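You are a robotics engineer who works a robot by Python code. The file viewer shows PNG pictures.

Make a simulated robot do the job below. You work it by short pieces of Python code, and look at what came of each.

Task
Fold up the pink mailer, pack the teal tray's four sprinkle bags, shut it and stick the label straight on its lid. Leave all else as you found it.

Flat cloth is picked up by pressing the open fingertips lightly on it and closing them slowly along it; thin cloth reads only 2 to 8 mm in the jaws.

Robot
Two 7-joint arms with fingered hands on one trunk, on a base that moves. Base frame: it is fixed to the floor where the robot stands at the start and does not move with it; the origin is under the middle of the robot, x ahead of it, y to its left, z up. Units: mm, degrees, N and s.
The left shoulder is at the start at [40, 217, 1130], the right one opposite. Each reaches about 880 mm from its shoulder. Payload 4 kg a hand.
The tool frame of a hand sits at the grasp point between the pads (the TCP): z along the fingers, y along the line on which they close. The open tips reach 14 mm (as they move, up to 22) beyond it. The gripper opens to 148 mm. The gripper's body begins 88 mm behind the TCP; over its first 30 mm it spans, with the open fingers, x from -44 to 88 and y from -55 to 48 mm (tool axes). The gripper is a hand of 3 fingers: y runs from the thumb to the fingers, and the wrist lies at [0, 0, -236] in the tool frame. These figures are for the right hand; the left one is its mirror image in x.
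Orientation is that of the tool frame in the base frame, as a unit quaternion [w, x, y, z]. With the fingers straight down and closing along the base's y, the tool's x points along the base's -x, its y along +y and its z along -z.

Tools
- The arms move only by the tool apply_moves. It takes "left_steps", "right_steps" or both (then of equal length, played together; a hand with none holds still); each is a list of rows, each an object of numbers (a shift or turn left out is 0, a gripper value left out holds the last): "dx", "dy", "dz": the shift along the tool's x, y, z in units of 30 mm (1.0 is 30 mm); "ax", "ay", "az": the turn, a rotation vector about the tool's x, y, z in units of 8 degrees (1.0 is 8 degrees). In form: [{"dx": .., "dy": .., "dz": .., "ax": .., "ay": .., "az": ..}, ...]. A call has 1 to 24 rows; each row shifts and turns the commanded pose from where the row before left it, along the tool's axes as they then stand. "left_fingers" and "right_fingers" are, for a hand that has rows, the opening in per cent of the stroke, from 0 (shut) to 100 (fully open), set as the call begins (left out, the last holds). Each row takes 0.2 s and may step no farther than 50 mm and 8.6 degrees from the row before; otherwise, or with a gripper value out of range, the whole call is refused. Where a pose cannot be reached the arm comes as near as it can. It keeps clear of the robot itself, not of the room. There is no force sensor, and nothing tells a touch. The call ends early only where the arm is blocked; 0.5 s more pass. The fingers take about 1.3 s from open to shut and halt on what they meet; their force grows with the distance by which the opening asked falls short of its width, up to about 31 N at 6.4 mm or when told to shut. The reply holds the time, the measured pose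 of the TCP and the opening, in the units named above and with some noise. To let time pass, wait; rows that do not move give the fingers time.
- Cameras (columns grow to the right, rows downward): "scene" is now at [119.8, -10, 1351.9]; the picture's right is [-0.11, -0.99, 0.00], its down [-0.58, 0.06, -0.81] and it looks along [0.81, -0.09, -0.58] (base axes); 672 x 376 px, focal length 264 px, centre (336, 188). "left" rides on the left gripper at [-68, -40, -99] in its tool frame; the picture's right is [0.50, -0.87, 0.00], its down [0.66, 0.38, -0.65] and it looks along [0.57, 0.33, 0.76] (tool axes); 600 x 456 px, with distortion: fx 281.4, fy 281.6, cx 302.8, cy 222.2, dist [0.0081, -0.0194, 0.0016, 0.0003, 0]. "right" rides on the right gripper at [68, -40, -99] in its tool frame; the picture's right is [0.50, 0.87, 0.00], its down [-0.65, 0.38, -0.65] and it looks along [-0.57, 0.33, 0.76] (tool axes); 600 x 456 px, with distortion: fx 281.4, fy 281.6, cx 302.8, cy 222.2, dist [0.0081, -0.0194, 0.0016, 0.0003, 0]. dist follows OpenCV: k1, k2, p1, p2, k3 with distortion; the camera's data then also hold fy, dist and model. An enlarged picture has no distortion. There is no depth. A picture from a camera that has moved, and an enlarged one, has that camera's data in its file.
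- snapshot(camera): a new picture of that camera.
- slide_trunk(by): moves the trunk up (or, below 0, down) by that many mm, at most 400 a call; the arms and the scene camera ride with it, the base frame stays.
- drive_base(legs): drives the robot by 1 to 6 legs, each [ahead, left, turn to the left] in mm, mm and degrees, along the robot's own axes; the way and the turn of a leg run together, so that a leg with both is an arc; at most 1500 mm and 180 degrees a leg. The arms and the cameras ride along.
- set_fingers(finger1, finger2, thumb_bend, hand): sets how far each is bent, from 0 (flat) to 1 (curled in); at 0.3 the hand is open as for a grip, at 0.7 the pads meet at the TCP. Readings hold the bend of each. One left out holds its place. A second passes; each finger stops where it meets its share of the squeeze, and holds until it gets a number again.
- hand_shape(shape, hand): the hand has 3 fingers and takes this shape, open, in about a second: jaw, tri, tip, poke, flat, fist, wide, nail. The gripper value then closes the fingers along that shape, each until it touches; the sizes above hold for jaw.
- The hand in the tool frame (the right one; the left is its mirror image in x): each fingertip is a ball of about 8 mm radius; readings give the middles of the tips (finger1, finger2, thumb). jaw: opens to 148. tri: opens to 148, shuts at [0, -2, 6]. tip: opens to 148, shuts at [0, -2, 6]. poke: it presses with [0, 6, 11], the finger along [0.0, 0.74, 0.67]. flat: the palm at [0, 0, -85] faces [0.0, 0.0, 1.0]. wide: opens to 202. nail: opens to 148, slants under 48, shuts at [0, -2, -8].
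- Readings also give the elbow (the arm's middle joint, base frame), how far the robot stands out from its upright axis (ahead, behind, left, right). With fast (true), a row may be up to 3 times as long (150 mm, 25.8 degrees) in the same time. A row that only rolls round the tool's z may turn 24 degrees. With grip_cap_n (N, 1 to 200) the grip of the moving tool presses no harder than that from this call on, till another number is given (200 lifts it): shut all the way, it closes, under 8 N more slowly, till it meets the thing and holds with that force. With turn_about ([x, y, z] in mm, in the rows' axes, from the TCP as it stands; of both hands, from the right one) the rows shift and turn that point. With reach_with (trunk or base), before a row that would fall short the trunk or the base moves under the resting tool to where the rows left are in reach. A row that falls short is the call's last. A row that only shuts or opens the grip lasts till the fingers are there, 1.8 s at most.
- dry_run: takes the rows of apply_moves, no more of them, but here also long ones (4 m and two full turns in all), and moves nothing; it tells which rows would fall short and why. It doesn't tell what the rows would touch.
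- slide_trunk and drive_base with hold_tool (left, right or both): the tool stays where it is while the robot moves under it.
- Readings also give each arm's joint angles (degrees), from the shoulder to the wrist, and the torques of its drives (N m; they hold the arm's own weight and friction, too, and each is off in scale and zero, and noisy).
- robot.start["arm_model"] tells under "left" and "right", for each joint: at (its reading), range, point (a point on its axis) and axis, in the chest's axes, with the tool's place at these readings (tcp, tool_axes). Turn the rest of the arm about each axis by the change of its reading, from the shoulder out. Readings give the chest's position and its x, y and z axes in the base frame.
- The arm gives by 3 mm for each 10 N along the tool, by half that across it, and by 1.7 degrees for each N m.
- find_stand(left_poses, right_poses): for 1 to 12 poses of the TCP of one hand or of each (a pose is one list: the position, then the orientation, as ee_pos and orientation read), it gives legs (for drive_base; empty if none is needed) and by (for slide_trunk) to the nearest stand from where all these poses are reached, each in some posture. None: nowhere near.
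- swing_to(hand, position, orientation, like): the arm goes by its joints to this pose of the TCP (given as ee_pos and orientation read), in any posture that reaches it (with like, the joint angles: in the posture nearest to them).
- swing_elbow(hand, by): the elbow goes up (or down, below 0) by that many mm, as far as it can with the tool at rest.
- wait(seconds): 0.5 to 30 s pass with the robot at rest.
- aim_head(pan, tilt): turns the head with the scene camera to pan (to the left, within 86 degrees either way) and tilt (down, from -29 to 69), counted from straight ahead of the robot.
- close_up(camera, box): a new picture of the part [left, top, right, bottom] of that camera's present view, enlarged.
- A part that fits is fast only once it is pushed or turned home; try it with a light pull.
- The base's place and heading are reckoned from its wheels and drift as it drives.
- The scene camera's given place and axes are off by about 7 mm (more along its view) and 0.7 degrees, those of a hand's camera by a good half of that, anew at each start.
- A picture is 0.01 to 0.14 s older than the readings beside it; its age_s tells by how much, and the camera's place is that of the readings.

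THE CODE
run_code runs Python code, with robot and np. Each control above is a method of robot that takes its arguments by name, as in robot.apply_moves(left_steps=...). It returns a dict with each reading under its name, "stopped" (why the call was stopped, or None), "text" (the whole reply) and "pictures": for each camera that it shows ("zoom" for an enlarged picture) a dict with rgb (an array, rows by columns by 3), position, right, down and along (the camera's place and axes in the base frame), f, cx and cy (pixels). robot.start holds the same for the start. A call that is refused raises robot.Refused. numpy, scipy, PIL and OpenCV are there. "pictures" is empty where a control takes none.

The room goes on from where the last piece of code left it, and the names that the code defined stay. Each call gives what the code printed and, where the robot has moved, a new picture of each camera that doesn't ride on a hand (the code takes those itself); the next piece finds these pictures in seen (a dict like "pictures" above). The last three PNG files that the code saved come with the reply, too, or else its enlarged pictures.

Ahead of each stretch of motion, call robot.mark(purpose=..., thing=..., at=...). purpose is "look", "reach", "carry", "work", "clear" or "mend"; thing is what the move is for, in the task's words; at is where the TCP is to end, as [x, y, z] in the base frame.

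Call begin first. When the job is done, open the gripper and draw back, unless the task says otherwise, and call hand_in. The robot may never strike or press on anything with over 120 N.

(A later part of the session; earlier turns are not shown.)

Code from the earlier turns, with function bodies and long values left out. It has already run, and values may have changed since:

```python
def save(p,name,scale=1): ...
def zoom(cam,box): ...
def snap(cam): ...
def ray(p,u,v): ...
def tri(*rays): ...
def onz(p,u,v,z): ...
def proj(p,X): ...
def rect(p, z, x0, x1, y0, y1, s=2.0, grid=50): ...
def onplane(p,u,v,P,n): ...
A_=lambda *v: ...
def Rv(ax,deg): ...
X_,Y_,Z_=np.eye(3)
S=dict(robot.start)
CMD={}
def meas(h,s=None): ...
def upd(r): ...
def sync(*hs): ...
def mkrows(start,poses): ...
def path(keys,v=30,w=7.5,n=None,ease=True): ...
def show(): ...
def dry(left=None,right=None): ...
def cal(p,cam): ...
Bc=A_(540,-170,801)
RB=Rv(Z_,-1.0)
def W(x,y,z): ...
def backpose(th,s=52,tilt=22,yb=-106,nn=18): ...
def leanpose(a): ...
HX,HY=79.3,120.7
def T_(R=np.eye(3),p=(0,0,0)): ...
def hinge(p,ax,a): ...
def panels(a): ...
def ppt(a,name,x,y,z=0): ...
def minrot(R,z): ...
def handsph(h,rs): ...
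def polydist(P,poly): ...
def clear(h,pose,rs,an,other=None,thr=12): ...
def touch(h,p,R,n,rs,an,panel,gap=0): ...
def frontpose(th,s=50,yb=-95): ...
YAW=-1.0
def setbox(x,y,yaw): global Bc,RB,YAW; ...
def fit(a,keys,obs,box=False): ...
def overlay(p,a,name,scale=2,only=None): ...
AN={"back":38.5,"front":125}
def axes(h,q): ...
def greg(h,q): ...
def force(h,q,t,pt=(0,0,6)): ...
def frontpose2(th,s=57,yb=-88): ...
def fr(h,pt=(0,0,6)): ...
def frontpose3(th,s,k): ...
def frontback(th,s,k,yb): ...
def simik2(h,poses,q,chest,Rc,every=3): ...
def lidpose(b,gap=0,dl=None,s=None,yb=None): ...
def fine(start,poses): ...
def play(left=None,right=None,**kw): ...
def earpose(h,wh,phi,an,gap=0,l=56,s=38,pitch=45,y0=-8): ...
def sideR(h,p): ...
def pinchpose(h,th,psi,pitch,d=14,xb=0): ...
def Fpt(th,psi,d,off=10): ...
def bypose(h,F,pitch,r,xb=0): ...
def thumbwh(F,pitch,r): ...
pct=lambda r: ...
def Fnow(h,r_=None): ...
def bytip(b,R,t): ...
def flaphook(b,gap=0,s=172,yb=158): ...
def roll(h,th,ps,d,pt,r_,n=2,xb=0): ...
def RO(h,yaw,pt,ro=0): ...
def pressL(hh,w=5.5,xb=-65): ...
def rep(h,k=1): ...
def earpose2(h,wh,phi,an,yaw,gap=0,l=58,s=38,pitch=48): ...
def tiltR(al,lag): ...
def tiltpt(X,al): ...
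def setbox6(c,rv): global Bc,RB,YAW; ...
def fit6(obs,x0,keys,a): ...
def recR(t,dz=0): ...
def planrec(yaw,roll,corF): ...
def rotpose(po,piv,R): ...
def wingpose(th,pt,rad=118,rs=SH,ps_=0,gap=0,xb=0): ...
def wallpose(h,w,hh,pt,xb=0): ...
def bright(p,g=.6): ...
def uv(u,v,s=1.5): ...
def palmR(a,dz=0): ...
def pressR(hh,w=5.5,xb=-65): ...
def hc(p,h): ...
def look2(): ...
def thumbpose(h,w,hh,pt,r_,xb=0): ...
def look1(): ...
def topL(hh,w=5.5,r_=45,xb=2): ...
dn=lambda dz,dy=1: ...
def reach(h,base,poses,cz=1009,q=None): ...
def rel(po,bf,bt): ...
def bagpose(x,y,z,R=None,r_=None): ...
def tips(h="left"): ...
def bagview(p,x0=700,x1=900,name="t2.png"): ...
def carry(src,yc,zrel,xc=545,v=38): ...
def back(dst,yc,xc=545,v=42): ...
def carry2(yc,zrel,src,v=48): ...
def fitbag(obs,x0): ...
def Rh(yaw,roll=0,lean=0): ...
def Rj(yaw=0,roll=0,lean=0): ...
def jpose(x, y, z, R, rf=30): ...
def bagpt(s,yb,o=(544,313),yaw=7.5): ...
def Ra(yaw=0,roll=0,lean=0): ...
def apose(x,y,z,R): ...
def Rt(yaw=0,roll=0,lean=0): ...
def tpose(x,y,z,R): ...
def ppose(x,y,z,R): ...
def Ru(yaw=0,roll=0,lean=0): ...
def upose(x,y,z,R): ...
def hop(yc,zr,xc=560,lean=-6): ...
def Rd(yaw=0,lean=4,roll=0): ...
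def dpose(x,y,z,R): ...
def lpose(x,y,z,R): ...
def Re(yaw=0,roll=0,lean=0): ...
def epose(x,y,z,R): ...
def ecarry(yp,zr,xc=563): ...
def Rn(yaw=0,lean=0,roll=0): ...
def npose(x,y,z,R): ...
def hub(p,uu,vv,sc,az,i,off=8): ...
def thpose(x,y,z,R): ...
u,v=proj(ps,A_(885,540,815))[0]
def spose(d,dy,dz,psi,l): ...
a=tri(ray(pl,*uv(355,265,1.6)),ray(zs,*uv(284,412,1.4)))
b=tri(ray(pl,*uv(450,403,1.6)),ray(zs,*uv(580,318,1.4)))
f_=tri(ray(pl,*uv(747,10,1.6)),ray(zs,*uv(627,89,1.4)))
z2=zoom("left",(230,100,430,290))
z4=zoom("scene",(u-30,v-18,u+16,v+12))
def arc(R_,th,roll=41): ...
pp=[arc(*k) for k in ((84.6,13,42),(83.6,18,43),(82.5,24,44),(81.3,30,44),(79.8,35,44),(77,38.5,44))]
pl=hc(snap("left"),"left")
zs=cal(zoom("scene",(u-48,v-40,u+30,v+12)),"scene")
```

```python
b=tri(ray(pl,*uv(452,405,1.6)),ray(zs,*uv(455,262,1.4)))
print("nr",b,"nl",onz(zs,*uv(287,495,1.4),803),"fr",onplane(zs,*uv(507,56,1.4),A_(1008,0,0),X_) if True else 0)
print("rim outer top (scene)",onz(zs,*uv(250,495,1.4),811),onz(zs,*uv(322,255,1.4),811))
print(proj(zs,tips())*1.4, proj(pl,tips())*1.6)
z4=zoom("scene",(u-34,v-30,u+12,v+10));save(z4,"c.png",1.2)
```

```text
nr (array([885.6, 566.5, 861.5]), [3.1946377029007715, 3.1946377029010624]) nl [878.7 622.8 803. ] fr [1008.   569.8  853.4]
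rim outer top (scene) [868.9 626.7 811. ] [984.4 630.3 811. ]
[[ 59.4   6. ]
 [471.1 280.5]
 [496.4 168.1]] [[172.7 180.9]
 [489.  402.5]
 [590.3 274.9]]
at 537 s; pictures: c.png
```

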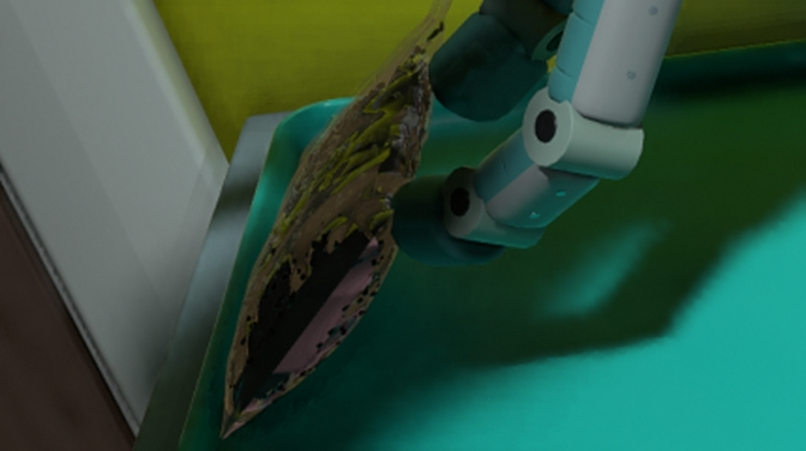

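```python
R44=Re(0,43,0)
pp=path([CMD["left"],epose(923,570.5,839,R44),epose(929,578.5,825,R44)],v=9)
robot.mark(purpose="reach",thing="sprinkle bag 4",at=list(map(float,pp[-1][0])))
play(left=pp)
print(tips(),S["left_bend"],fr("left"))
zs=cal(zoom("scene",(u-48,v-40,u+30,v+12)),"scene");save(zs,"b.png",1.4)
upd(robot.set_fingers(finger1=0.69,hand="left"))
print(tips(),S["left_bend"],fr("left"))
pl=hc(snap("left"),"left");save(pl,"a.png",1.6)
zs=cal(zoom("scene",(u-48,v-40,u+30,v+12)),"scene");save(zs,"c.png",1.4)
```

```text
left at [931.1 585.4 838.6] err [ 2.1  0.2 -1.2] rot err 0.1 open 89.0 q [ 117.   69. -133.   63. -158.  136.  -43.]
right at [286.5  -6.5 944.5] err [-0.8  1.2  1.4] rot err 0.2 open 48.6 q [ 105.   35.  -73.  118. -116.  134.  129.]
[[930.6 650.9 892.2]
 [903.3 578.  824.5]
 [958.7 578.7 823. ]] [0.28, 0.58, 0.57] [-1.5  1.7  0.7]
[[930.2 617.8 853.4]
 [902.9 578.5 822.8]
 [958.3 578.6 823. ]] [0.55, 0.57, 0.57] [-1.   1.4 -0.5]
at 540 s; pictures: scene, b.png, a.png, c.png
```

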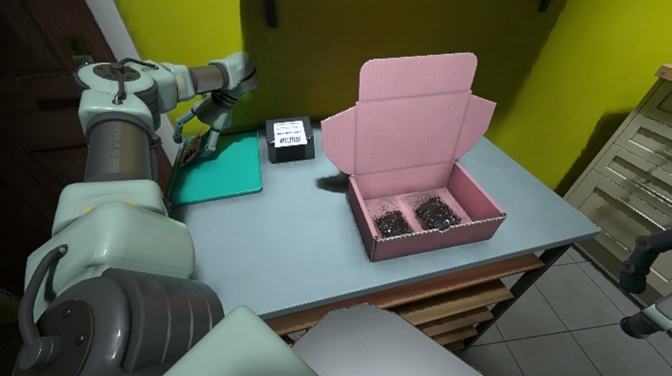

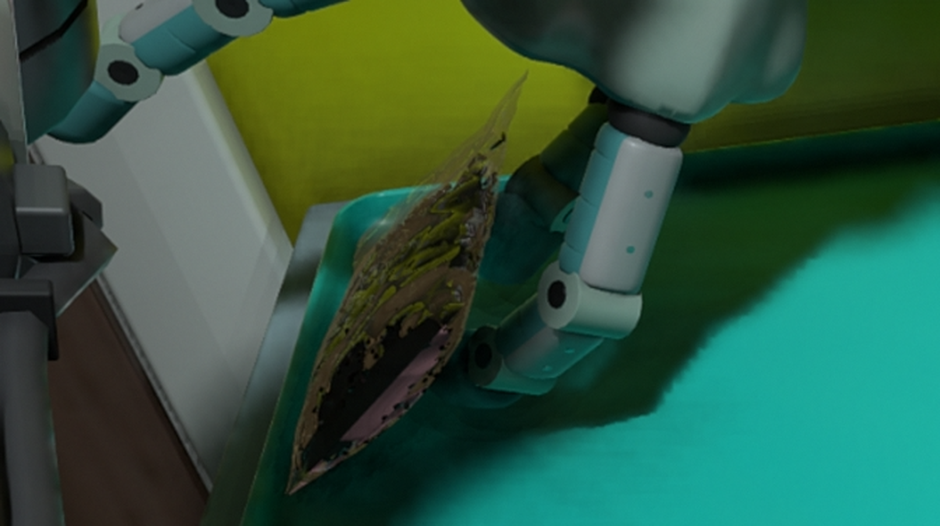

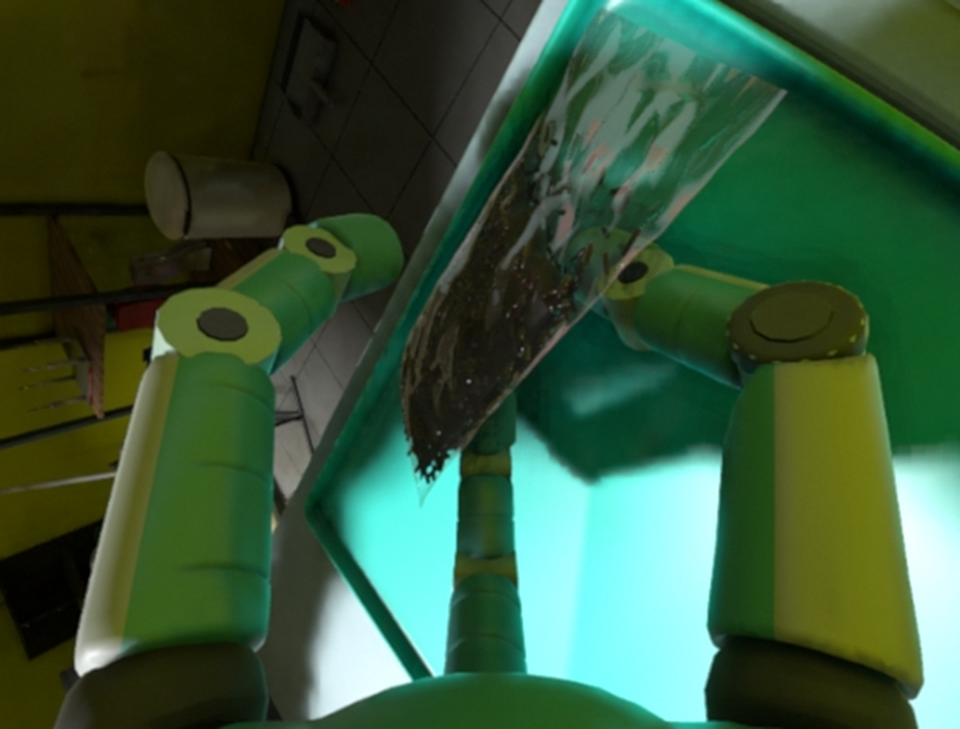

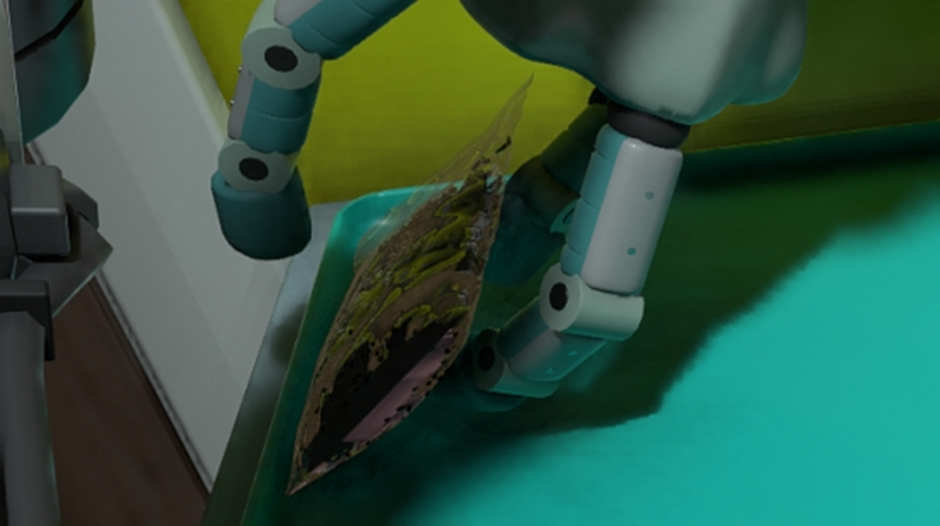

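```python
upd(robot.wait(seconds=0.9))
print(tips(),S["left_bend"],fr("left"),S["left_fingertips"])
pl0=pl=hc(snap("left"),"left");save(pl,"a.png",1.6)
zs=cal(zoom("scene",(u-48,v-40,u+30,v+12)),"scene");save(zs,"c.png",1.4)
```

```text
[[930.5 598.5 841.6]
 [902.3 576.9 822.4]
 [958.2 578.6 823. ]] [0.68, 0.57, 0.57] [-0.8  1.4 -0.6] [[-10.1, 5.9, 6.6], [29.0, 16.0, 6.0], [-0.3, -31.7, 6.8]]
at 541 s; pictures: scene, a.png, c.png
```

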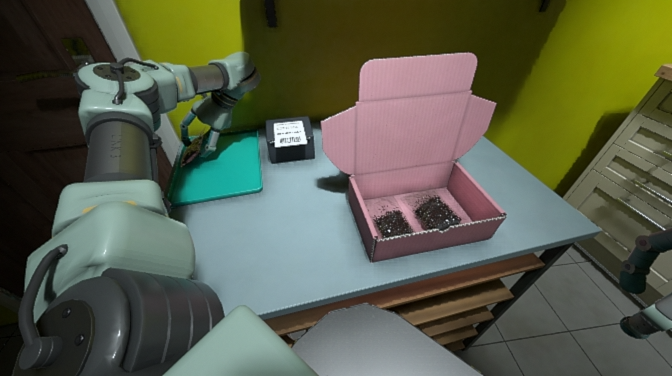

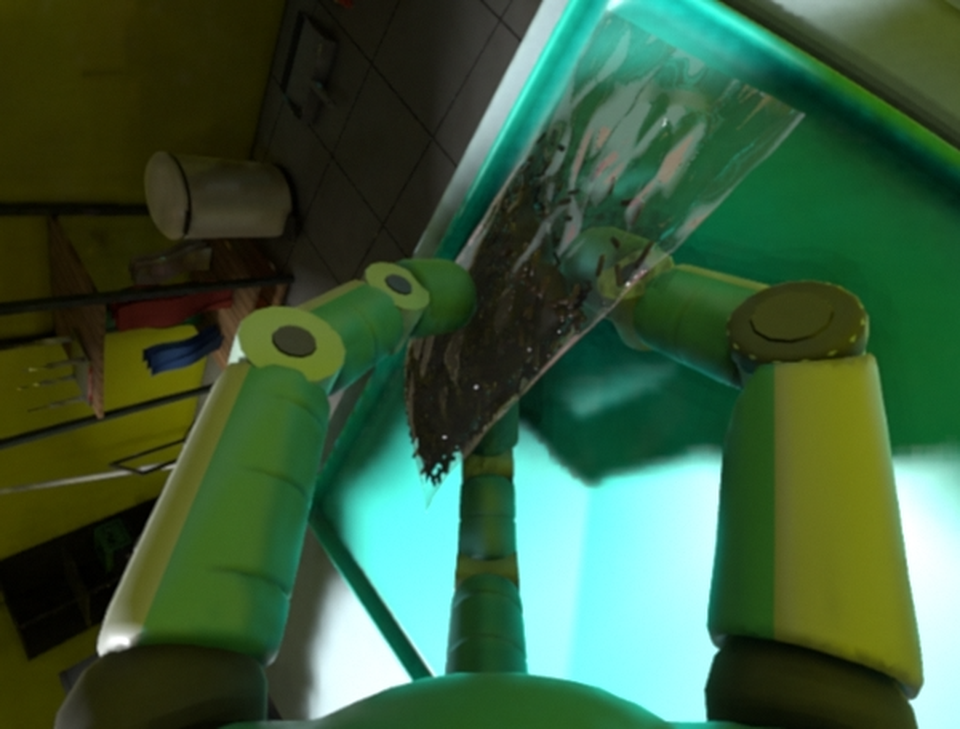

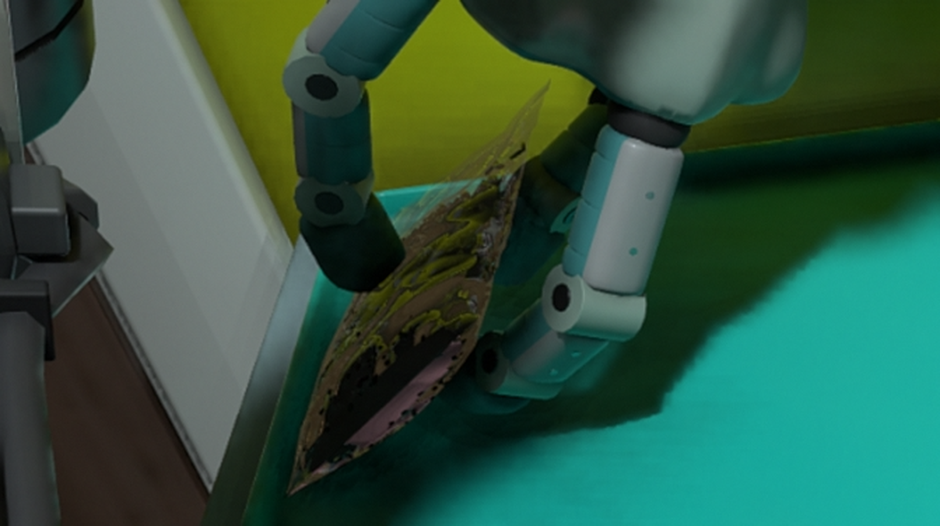

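```python
upd(robot.set_fingers(finger1=0.75,hand="left"))
print(tips(),S["left_bend"],fr("left"),S["left_fingertips"])
pl0=hc(snap("left"),"left");save(pl0,"b.png",1.6)
c=CMD["left"]
up=epose(918,562,858,Re(0,40,0))
robot.mark(purpose="carry",thing="sprinkle bag 4",at=[575,130,865])
play(left=path([c,epose(927,574,836,Re(0,43,0)),up],v=12))
print(tips(),S["left_bend"],fr("left"),S["left_fingertips"])
pl=hc(snap("left"),"left");save(pl,"a.png",1.6)
zs=cal(zoom("scene",(u-48,v-50,u+36,v+6)),"scene");save(zs,"c.png",1.4)
```

```text
[[929.3 598.2 841.2]
 [902.6 577.1 823.9]
 [957.9 578.3 823.6]] [0.68, 0.56, 0.57] [-1.7  1.1 -1.2] [[-8.8, 6.9, 7.2], [28.1, 16.5, 5.5], [0.0, -31.1, 6.4]]
left at [917.2 568.8 871. ] err [-0.8 -0.6 -1.5] rot err 0.3 open 22.7 q [ 126.   69. -137.   66. -159.  143.  -47.]
right at [286.5  -6.6 944.5] err [-0.8  1.1  1.4] rot err 0.2 open 48.6 q [ 105.   35.  -73.  118. -116.  134.  129.]
[[915.6 581.9 872.6]
 [887.9 561.1 857.6]
 [944.1 561.  856. ]] [0.68, 0.57, 0.57] [-2.3  1.1  0. ] [[-8.8, 6.9, 7.2], [27.2, 18.1, 5.5], [0.0, -31.1, 6.4]]
at 543 s; pictures: scene, b.png, a.png, c.png
```

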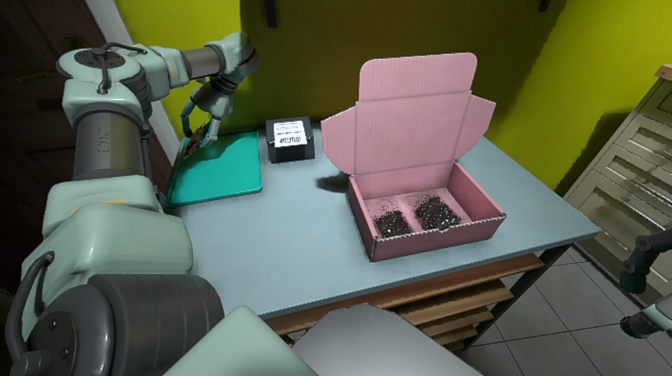

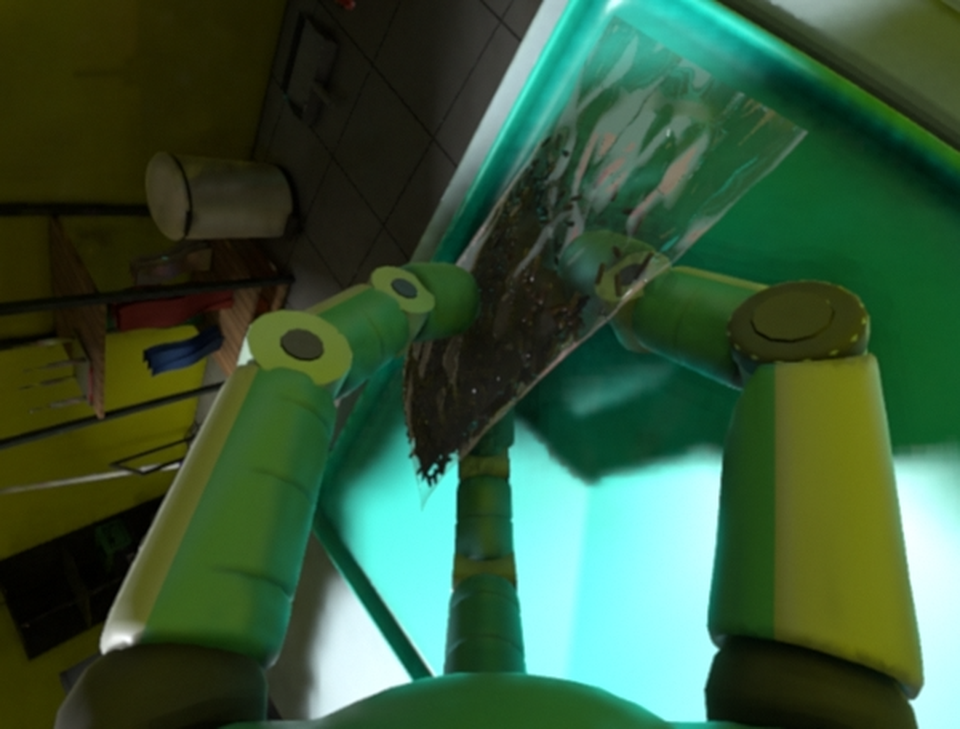

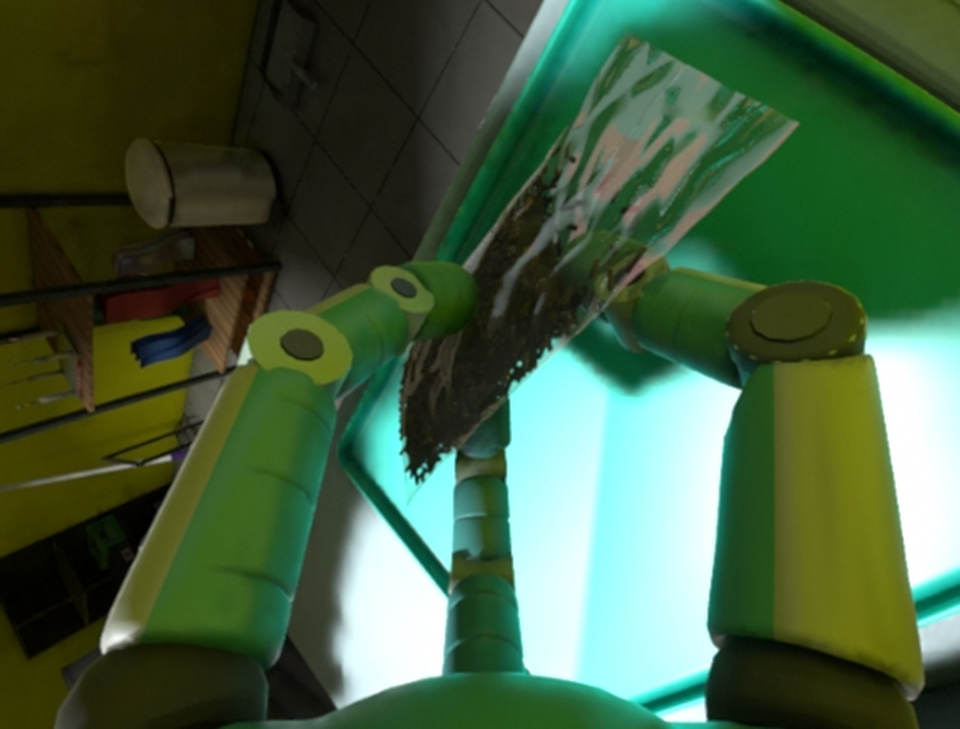

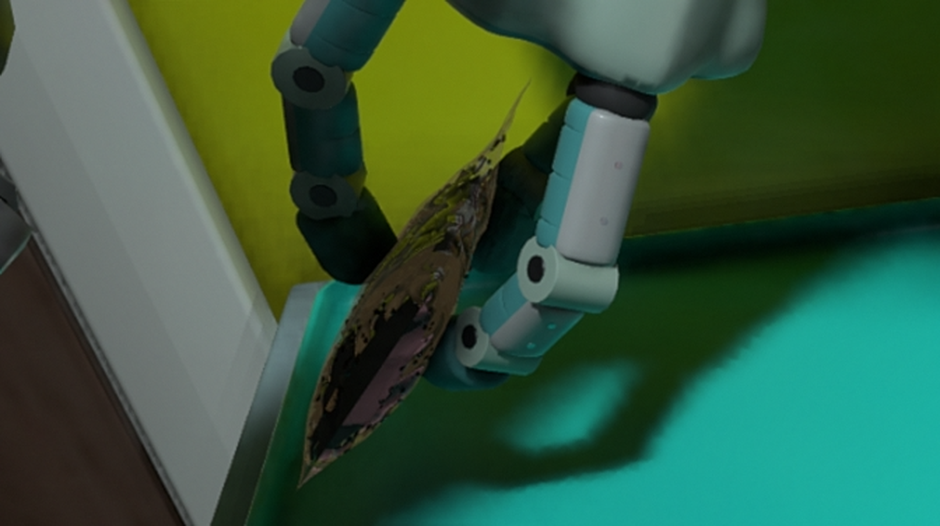

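```python
obs=[(pl,"nr",*uv(408,503,1.6)),(pl,"fl",*uv(628,37,1.6)),(pl,"fr",*uv(799,124,1.6)),(zs,"nl",*uv(298,489,1.4)),(zs,"fr",*uv(529,80,1.4)),(zs,"nr",*uv(446,252,1.4))]
x4,Rb4=fitbag(obs,[870,580,866,0,0,-48])
P,R=meas("left");BT=(R.T@(x4[:3]-P),R.T@Rb4)
zb=cal(zoom("scene",(310,45,520,275)),"scene");save(zb,"b.png",1.5)
print(zb["rgb"].shape)
overlay(zb,AN,"c.png",1.5)
```

```text
[868.2 575.1 862.4  -1.1   5.1 -45.2] rms 1.73 {'nl': array([866., 602., 836.]), 'nr': array([870., 549., 889.]), 'fl': array([993., 600., 824.]), 'fr': array([997., 546., 878.])}
tips in bag frame [[ 46.2  -4.8  15.5]
 [ 20.3  -7.5 -11.8]
 [ 76.4  -9.2  -8.8]]
(376, 672, 3)
at 543 s; pictures: b.png, c.png
```

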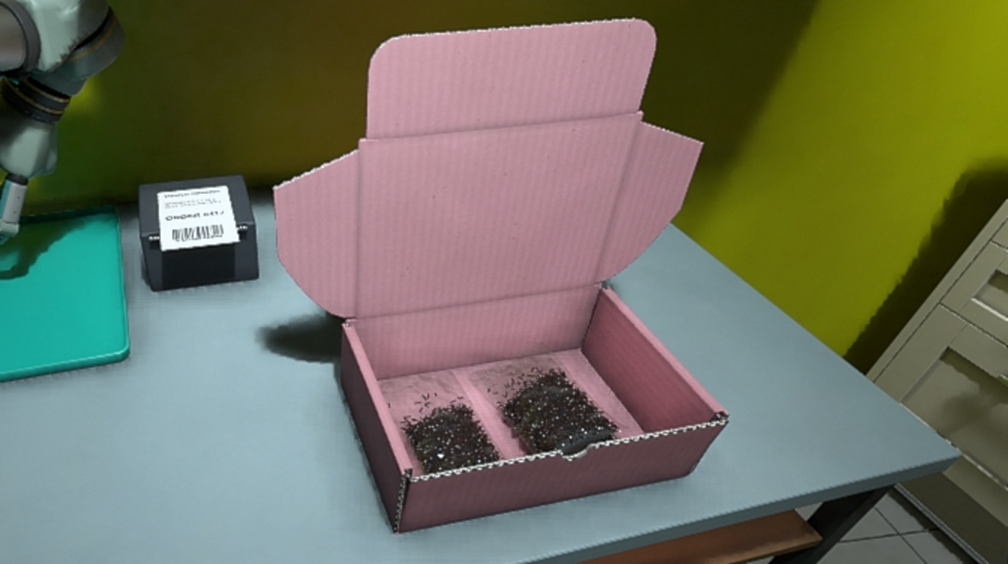

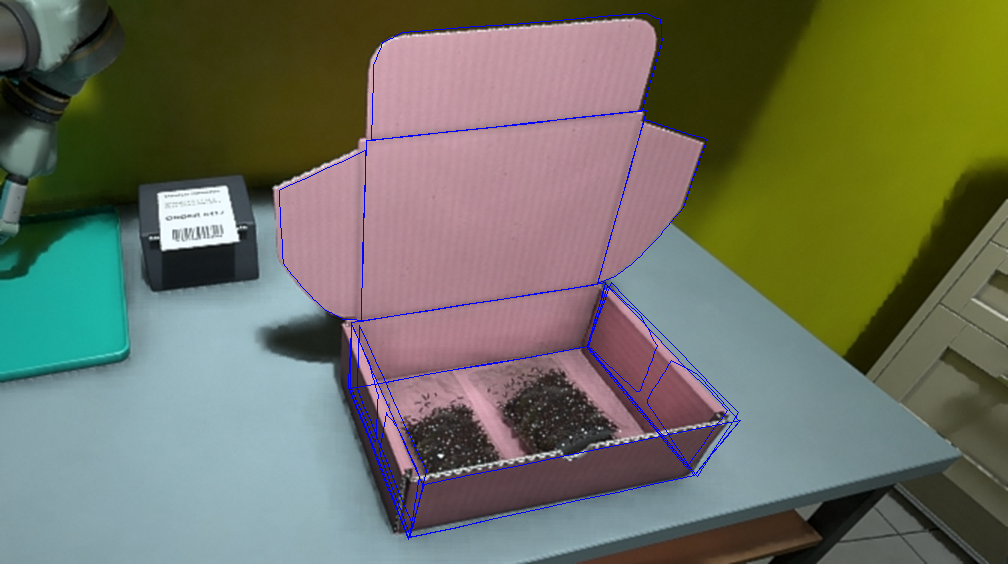

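```python
x0=HX+73
obs=[(zb,1.5,"front",-HX-73.5,120,404,479),(zb,1.5,"front",-HX-73.5,-120,728,419),(zb,1.5,"base",-HX,HY,399,531),(zb,1.5,"base",-HX,-HY,692,474),
(zb,1.5,"lid",x0+154,111.5,359,141),(zb,1.5,"lid",x0+154,-111.5,641,113),(zb,1.5,"dL",x0+125,175.5,274,187),(zb,1.5,"dR",x0+125,-175.5,703,143)]
fit(AN,["lid","front"],obs,box=True)
overlay(zb,AN,"c.png",1.5)
bb=[A_(0,39,0),A_(0,-39,0),A_(127,39,0),A_(127,-39,0),A_(20,0,-11),A_(20,0,11)]
def bagin(pose): return np.array([RB.T@(pose[0]+pose[1]@(BT[0]+BT[1]@b)-Bc) for b in bb])
rs=(11,32,31)
for nm,pose in (("P1",epose(*W(-20,38,36),Re(YAW,50,0))),("P1b",epose(*W(-20,38,36),Re(YAW,40,0))),("P2",epose(*W(8,55,36),Re(YAW-90,42,0))),("P2b",epose(*W(12,50,32),Re(YAW-90,35,0)))):
    print(nm,clear("left",pose,rs,AN,thr=25));print(np.round(bagin(pose)))
    r=robot.dry_run(left_steps=mkrows(CMD["left"],[pose]));print(r["text"][:200])
print(rect(zb,820,480,680,-20,240,s=3,grid=20).save("b.png"))
```

```text
{'lid': 0.5, 'front': 87.0} [573.2 105.9 801. ] -0.9 [ 5.  -1.8  0.3 -0.3 -2.2  2.7 -5.6  2.7  0.3 -1.9  1.9 -1.8 -1.7  0.5  1.1 -2. ]
P1 base:24(f2T) front:2(f2K) lid:19(cam)
[[-71.  83.  22.]
 [-67.  19.  66.]
 [ 56.  82.  11.]
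 [ 59.  18.  55.]
 [-50.  44.  33.]
 [-48.  57.  51.]]
every row is in reach
left fingertips at the last pose, as now bent (base frame): [[554.0, 161.0, 856.0], [526.0, 144.0, 838.0], [582.0, 143.0, 837.0]]
P1b base:24(f2T) front:2(f2K) lid:20(cam)
[[-71.  80.  14.]
 [-67.  24.  69.]
 [ 56.  77.   4.]
 [ 59.  22.  59.]
 [-50.  44.  32.]
 [-48.  59.  48.]]
every row is in reach
left fingertips at the last pose, as now bent (base frame): [[554.0, 164.0, 853.0], [526.0, 144.0, 838.0], [582.0, 143.0, 837.0]]
P2 base:24(f2T) front:16(palm) feL:4(f2K) beL:21(f2d) oL:6(f2K) iL:-2(f2K)
[[ 50. 106.  16.]
 [ -7. 102.  69.]
 [ 48. -21.   5.]
 [ -9. -24.  58.]
 [ 14.  85.  32.]
 [ 29.  83.  48.]]
every row is in reach
left fingertips at the last pose, as now bent (base frame): [[603.0, 161.0, 854.0], [583.0, 190.0, 838.0], [582.0, 134.0, 837.0]]
P2b base:20(f2T) feL:9(f2K) beL:24(f2m) oL:11(f2K) iL:3(f2K) table:22(f2T)
[[ 51. 101.   7.]
 [  1.  97.  66.]
 [ 48. -26.  -4.]
 [ -2. -29.  56.]
 [ 17.  80.  28.]
 [ 34.  78.  42.]]
every row is in reach
left fingertips at the last pose, as now bent (base frame): [[608.0, 156.0, 847.0], [587.0, 184.0, 834.0], [586.0, 129.0, 833.0]]
None
at 543 s; pictures: scene, c.png, b.png
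```

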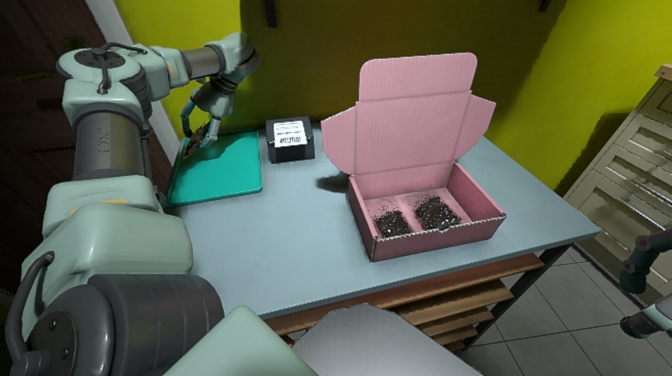

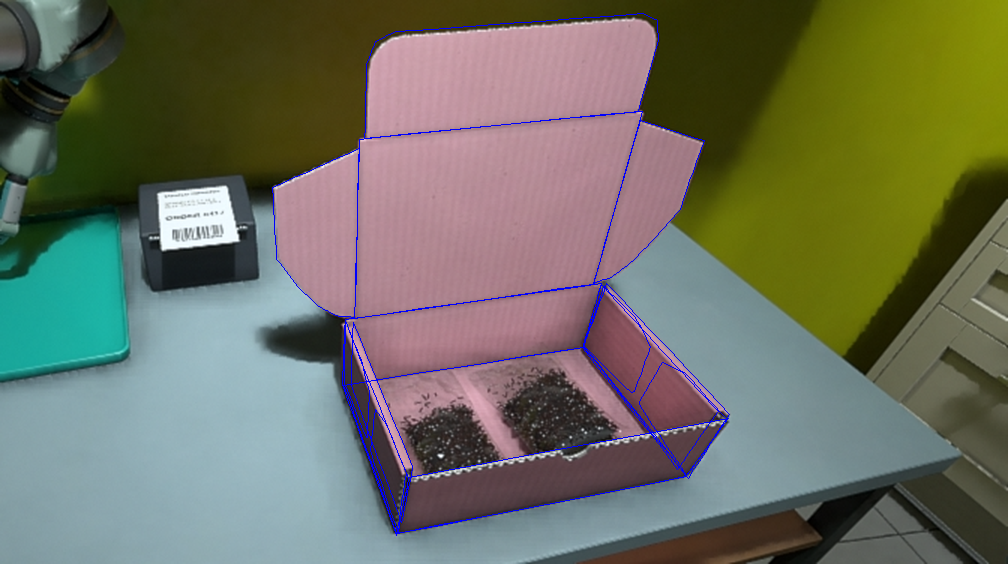

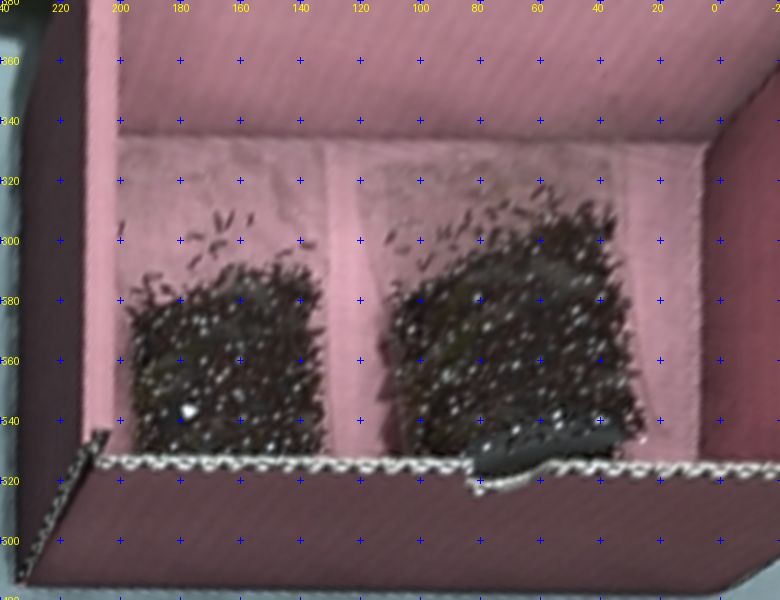

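```python
RP=Re(YAW-90,42,-6)
hovP=epose(*W(8,42,112),RP)
keys=[CMD["left"],epose(780,505,895,Re(-30,37,-2)),epose(610,400,925,Re(-70,38,-4)),epose(572,260,932,RP),hovP]
pc=path(keys,v=42,w=7)
def bagclear(pose):
    Pw=np.array([pose[0]+pose[1]@(BT[0]+BT[1]@A_(s_,y_,0)) for s_ in np.linspace(0,127,6) for y_ in (-39,0,39)]);o={}
    for k,(T,poly) in panels(AN).items():
        Q=(Pw-T[:3,3])@T[:3,:3];o[k]=np.hypot(polydist(Q[:,:2],poly),Q[:,2]+1).min()
    k=min(o,key=o.get);return k,round(o[k]),round(Pw[:,2].min())
for p in pc[5:]: print(np.round(p[0]),clear("left",p,rs,AN,thr=30),bagclear(p))
down=epose(*W(14,42,37),RP)
print(clear("left",down,rs,AN,thr=30));print(np.round(bagin(down)))
print(len(pc));dry(pc+path([hovP,down]))
```

```text
[757. 499. 915.]  ('dL', 206, 869)
[725. 484. 921.]  ('dL', 164, 875)
[694. 468. 926.]  ('dL', 126, 881)
[664. 450. 931.]  ('dL', 93, 886)
[639. 430. 935.]  ('dL', 71, 891)
[619. 406. 939.]  ('dL', 59, 895)
[604. 375. 942.]  ('dL', 45, 899)
[590. 335. 944.]  ('dL', 35, 903)
[581. 291. 946.]  ('iL', 31, 906)
[579. 249. 946.]  ('iL', 31, 907)
[580. 209. 942.]  ('oL', 26, 902)
[585. 169. 933.]  ('iL', 19, 893)
[589. 148. 928.]  ('iL', 29, 888)
base:23(f2T) front:18(palm) feL:13(f2K) beL:28(f2m) oL:14(f2K) iL:6(f2K) table:25(f2T)
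[[ 60.  88.  13.]
 [  3.  93.  66.]
 [ 49. -39.  12.]
 [ -8. -34.  65.]
 [ 22.  71.  31.]
 [ 37.  70.  47.]]
18
left hand would fall short: row 2, 3, 4, 5, 6 (row 2: joint 3, 5 at its end (1 is at the shoulder); short by 3.0 mm and 1.0 degrees; another posture of the arm reaches the last pose; with reach_with the robot looks for a place from which the rows are in reach)
left fingertips at the last pose, as now bent (base frame): [[609.0, 148.0, 855.0], [591.0, 177.0, 837.0], [586.0, 121.0, 840.0]]
at 543 s; pictures: scene
```

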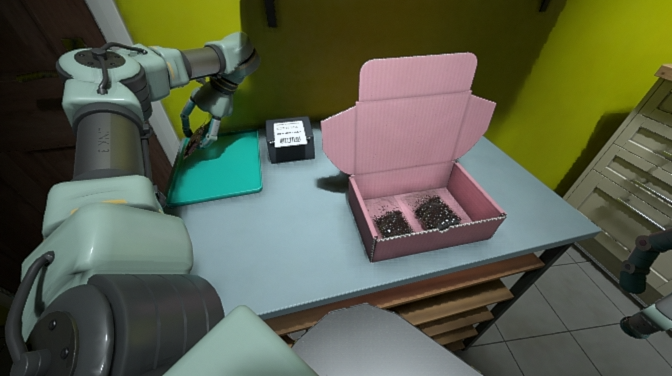

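```python
RP=Re(YAW-90,42,-6)
hovP=epose(*W(8,38,116),RP)
keys=[CMD["left"],epose(870,548,878,Re(-14,27,-1)),epose(760,498,908,Re(-45,24,-3)),epose(605,405,930,Re(-76,33,-5)),epose(566,262,936,RP),hovP]
pc=path(keys,v=42,w=7.5)
print(min((bagclear(p)[1],i) for i,p in enumerate(pc)),[clear("left",p,rs,AN,thr=20) for p in pc])
down=epose(*W(14,38,37),RP)
r=dry(pc+path([hovP,down]))
if "every row" in r["text"]:
    robot.mark(purpose="carry",thing="sprinkle bag 4",at=list(map(float,down[0])))
    play(left=pc)
    print(tips(),S["left_bend"],fr("left"),S["left_elbow"])
    pl=hc(snap("left"),"left");save(pl,"a.png",1.6)
    zb=cal(zoom("scene",(310,45,520,275)),"scene");save(zb,"b.png",1.5)
```

```text
(24, 17) ['', '', '', '', '', '', '', '', '', '', '', '', '', '', '', '', '', '', '']
left hand would fall short: row 4, 5, 6, 7 (row 4: joint 3, 5 at its end (1 is at the shoulder); short by 23.0 mm and 7.0 degrees; another posture of the arm reaches the last pose; with reach_with the robot looks for a place from which the rows are in reach)
left fingertips at the last pose, as now bent (base frame): [[608.0, 144.0, 854.0], [591.0, 172.0, 836.0], [586.0, 117.0, 839.0]]
at 543 s; pictures: scene
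```

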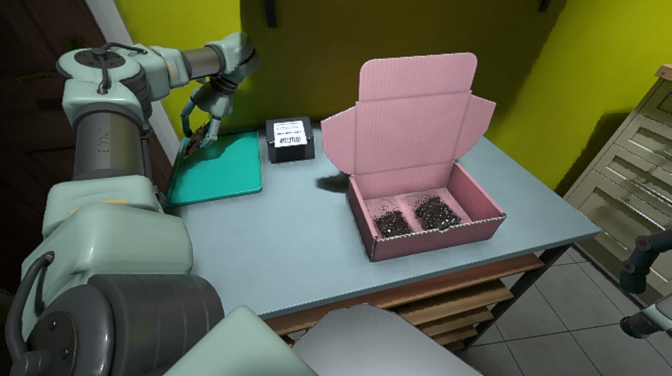

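```python
cands={
"A":[epose(890,535,880,Re(-4,18,0)),epose(770,490,915,Re(-30,5,0)),epose(610,405,938,Re(-70,18,-3)),epose(566,262,938,Re(YAW-90,36,-6)),hovP],
"B":[epose(895,520,880,Re(0,15,0)),epose(770,470,915,Re(-10,0,0)),epose(610,400,940,Re(-55,8,0)),epose(566,262,940,Re(YAW-88,30,-5)),hovP],
"C":[epose(885,510,885,Re(-15,20,0)),epose(765,440,925,Re(-50,20,-3)),epose(612,385,935,Re(-80,30,-5)),epose(566,262,936,RP),hovP]}
for k,ks in cands.items():
    pc=path([CMD["left"]]+ks,v=42,w=7.5);print(k,len(pc),min((bagclear(p)[1],i) for i,p in enumerate(pc)))
    r=dry(pc+path([hovP,down]))
```

```text
A 21 (23, 19)
left hand would fall short: row 7, 8, 9, 10, 11, 12, 13, 14, 15, 16, 17 (row 7: joint 1, 3, 5, 6 at its end (1 is at the shoulder); short by 24.0 mm and 5.0 degrees; another posture of the arm reaches the last pose; with reach_with the robot looks for a place from which the rows are in reach)
left fingertips at the last pose, as now bent (base frame): [[608.0, 144.0, 854.0], [590.0, 172.0, 837.0], [586.0, 117.0, 840.0]]
B 23 (22, 21)
left hand would fall short: row 7, 8 (row 7: joint 1, 6 at its end (1 is at the shoulder); short by 22.0 mm and 4.0 degrees; another posture of the arm reaches the last pose; with reach_with the robot looks for a place from which the rows are in reach)
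left fingertips at the last pose, as now bent (base frame): [[608.0, 144.0, 854.0], [591.0, 172.0, 837.0], [586.0, 117.0, 840.0]]
C 20 (24, 18)
left hand would fall short: row 13, 14, 15 (row 13: joint 4 at its end (1 is at the shoulder); short by 36.0 mm and 7.0 degrees; another posture of the arm reaches the last pose; with reach_with the robot looks for a place from which the rows are in reach)
left fingertips at the last pose, as now bent (base frame): [[608.0, 144.0, 854.0], [591.0, 172.0, 837.0], [586.0, 117.0, 840.0]]
at 543 s; pictures: scene
```

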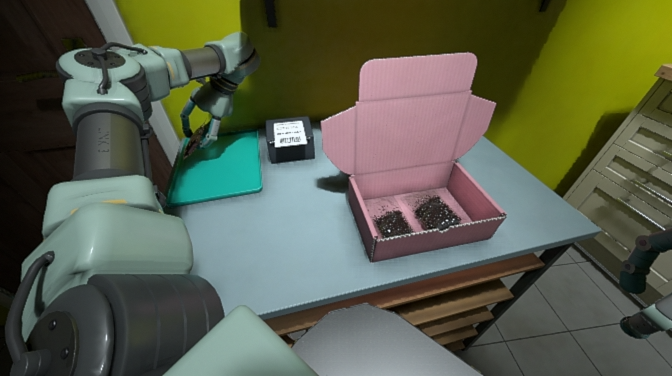

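```python
print([k for k in S if not k.startswith(("left","right"))])
ks=[epose(885,510,885,Re(-15,20,0)),epose(770,445,912,Re(-50,20,-3)),epose(705,425,915,Re(-64,22,-4))]
pc=path([CMD["left"]]+ks,v=42,w=7.5);print(len(pc),min((bagclear(p)[1],i) for i,p in enumerate(pc)))
r=dry(pc)
if "every row" in r["text"]:
    robot.mark(purpose="carry",thing="sprinkle bag 4",at=list(map(float,down[0])))
    r=play(left=pc);print(r["text"][-700:])
    print(tips(),S["left_bend"],fr("left"),S["left_elbow"])
    pl=hc(snap("left"),"left");save(pl,"a.png",1.6)
```

```text
['stopped', 'text', 'time_s', 'trunk travel left (down, up)', 'robot x, y, heading', 'stands out', 'chest position', 'chest axes', 'head pan, tilt', 'pictures', 'arm_model']
12 (94, 11)
every row is in reach
left fingertips at the last pose, as now bent (base frame): [[727.0, 436.0, 923.0], [694.0, 452.0, 914.0], [716.0, 400.0, 916.0]]
left at [719.8 433.3 927.1] err [4.6 2.8 0.7] rot err 0.3 open 22.7 q [ 154.   83. -126.  133. -152.  153.  -65.]
right at [286.7  -6.4 944.5] err [-0.6  1.3  1.4] rot err 0.2 open 48.6 q [ 105.   35.  -73.  118. -116.  134.  129.]
on: [0.001, 0.435, 0.9, 0.001]
right_opening: 48.6
right_shape: jaw
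right_bend: [0.58, 0.57, 0.57]
right_fingertips: [[26.9, 16.4, 4.4], [-27.1, 15.6, 5.9], [-0.3, -32.3, 6.1]]
right_joint angles: [104.6, 35.2, -73.3, 118.0, -116.4, 133.5, 128.8]
right_joint torques: [16.4, -2.35, 6.92, -3.0, 0.17, -0.25, 0.0]
right_elbow: [53.9, -140.7, 1095.5]
left joints allow a turn about the tool's z of: [110.0, -240.0]
trunk travel left (down, up): [-178.0, 328.0]
robot x, y, heading: [151.6, 380.1, -51.2]
stands out: [450.0, 276.0, 648.0, 473.0]
chest position: [158.1, 377.1, 1004.8]
chest axes: [[0.6271, -0.7789, -0.0034], [0.7789, 0.6271, -0.0012], [0.003, -0.0019, 1.0]]
head pan, tilt: [37.9, 41.9]
[[731.  439.9 924.5]
 [697.7 454.7 914.7]
 [720.2 403.2 917. ]] [0.68, 0.57, 0.57] [ 1.   1.4 -1.4] [656.9, 673.7, 1059.8]
at 546 s; pictures: scene, a.png
```

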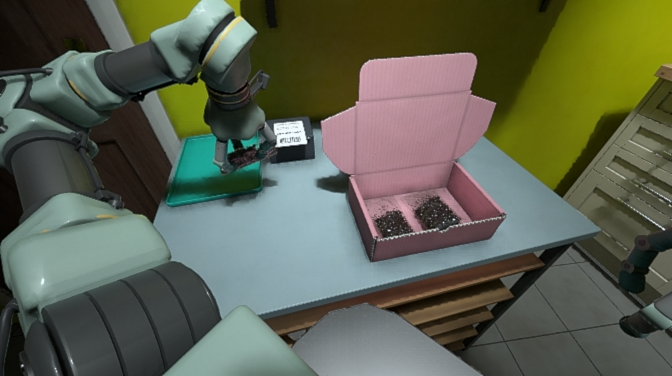

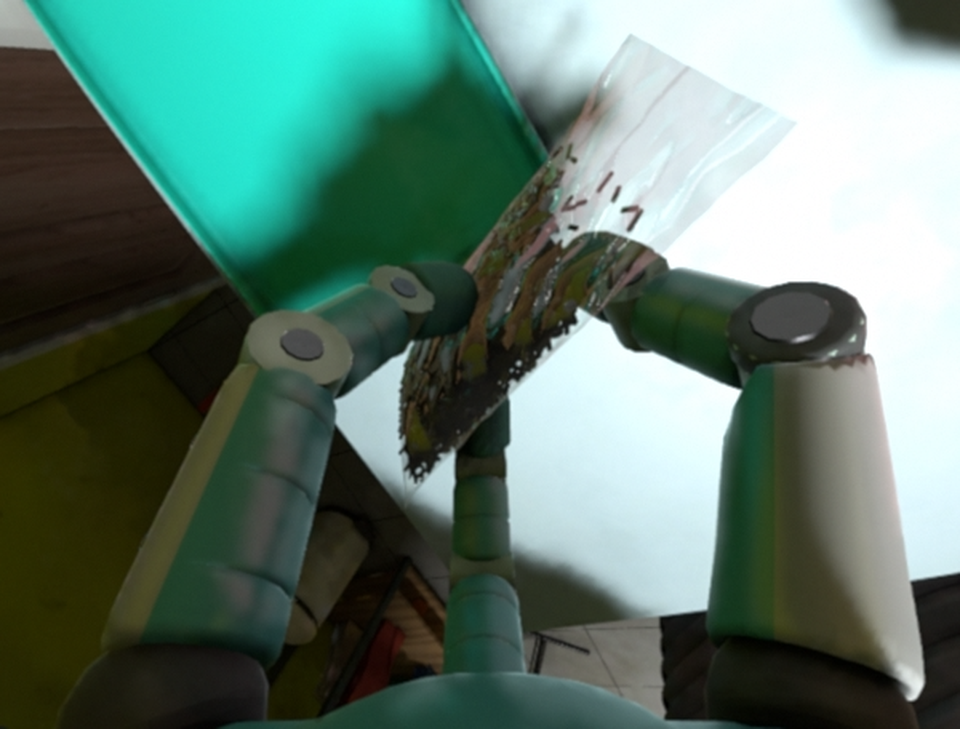

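```python
bx,by,bh=S["robot x, y, heading"]
th=-0.9-bh;D=Rv(Z_,-bh)@A_(30-bx,106-by,0)
way=Rv(Z_,-th/2)@D*np.radians(th/2)/np.sin(np.radians(th/2))
print(way,th)
r=upd(robot.drive_base(legs=[[float(way[0]),float(way[1]),float(th)]],hold_tool="left"))
print(r["stopped"],S["robot x, y, heading"]);sync();show()
upd(robot.aim_head(pan=0,tilt=42))
print(tips(),S["left_bend"],S["left_elbow"])
pl=hc(snap("left"),"left");save(pl,"a.png",1.6)
ps=cal(snap("scene"),"scene")
zb=cal(zoom("scene",(215,50,445,270)),"scene");save(zb,"b.png",1.5);overlay(zb,AN,"c.png",1.5)
```

```text
[  11.5 -309.5    0. ] 50.300000000000004
None [33.7, 100.0, -0.6]
left at [719.5 433.1 927.6] err [0. 0. 0.] rot err 0.0 open 22.5 q [ 112.   37. -107.   65. -116.   93.  -94.]
right at [417.4 -42.5 944.5] err [0. 0. 0.] rot err 0.0 open 48.6 q [ 104.   35.  -73.  119. -116.  133.  129.]
[[730.6 440.1 924.7]
 [697.  454.3 915.1]
 [720.3 403.2 917.4]] [0.68, 0.57, 0.57] [367.7, 507.3, 1122.3]
at 555 s; pictures: scene, a.png, b.png, c.png
```

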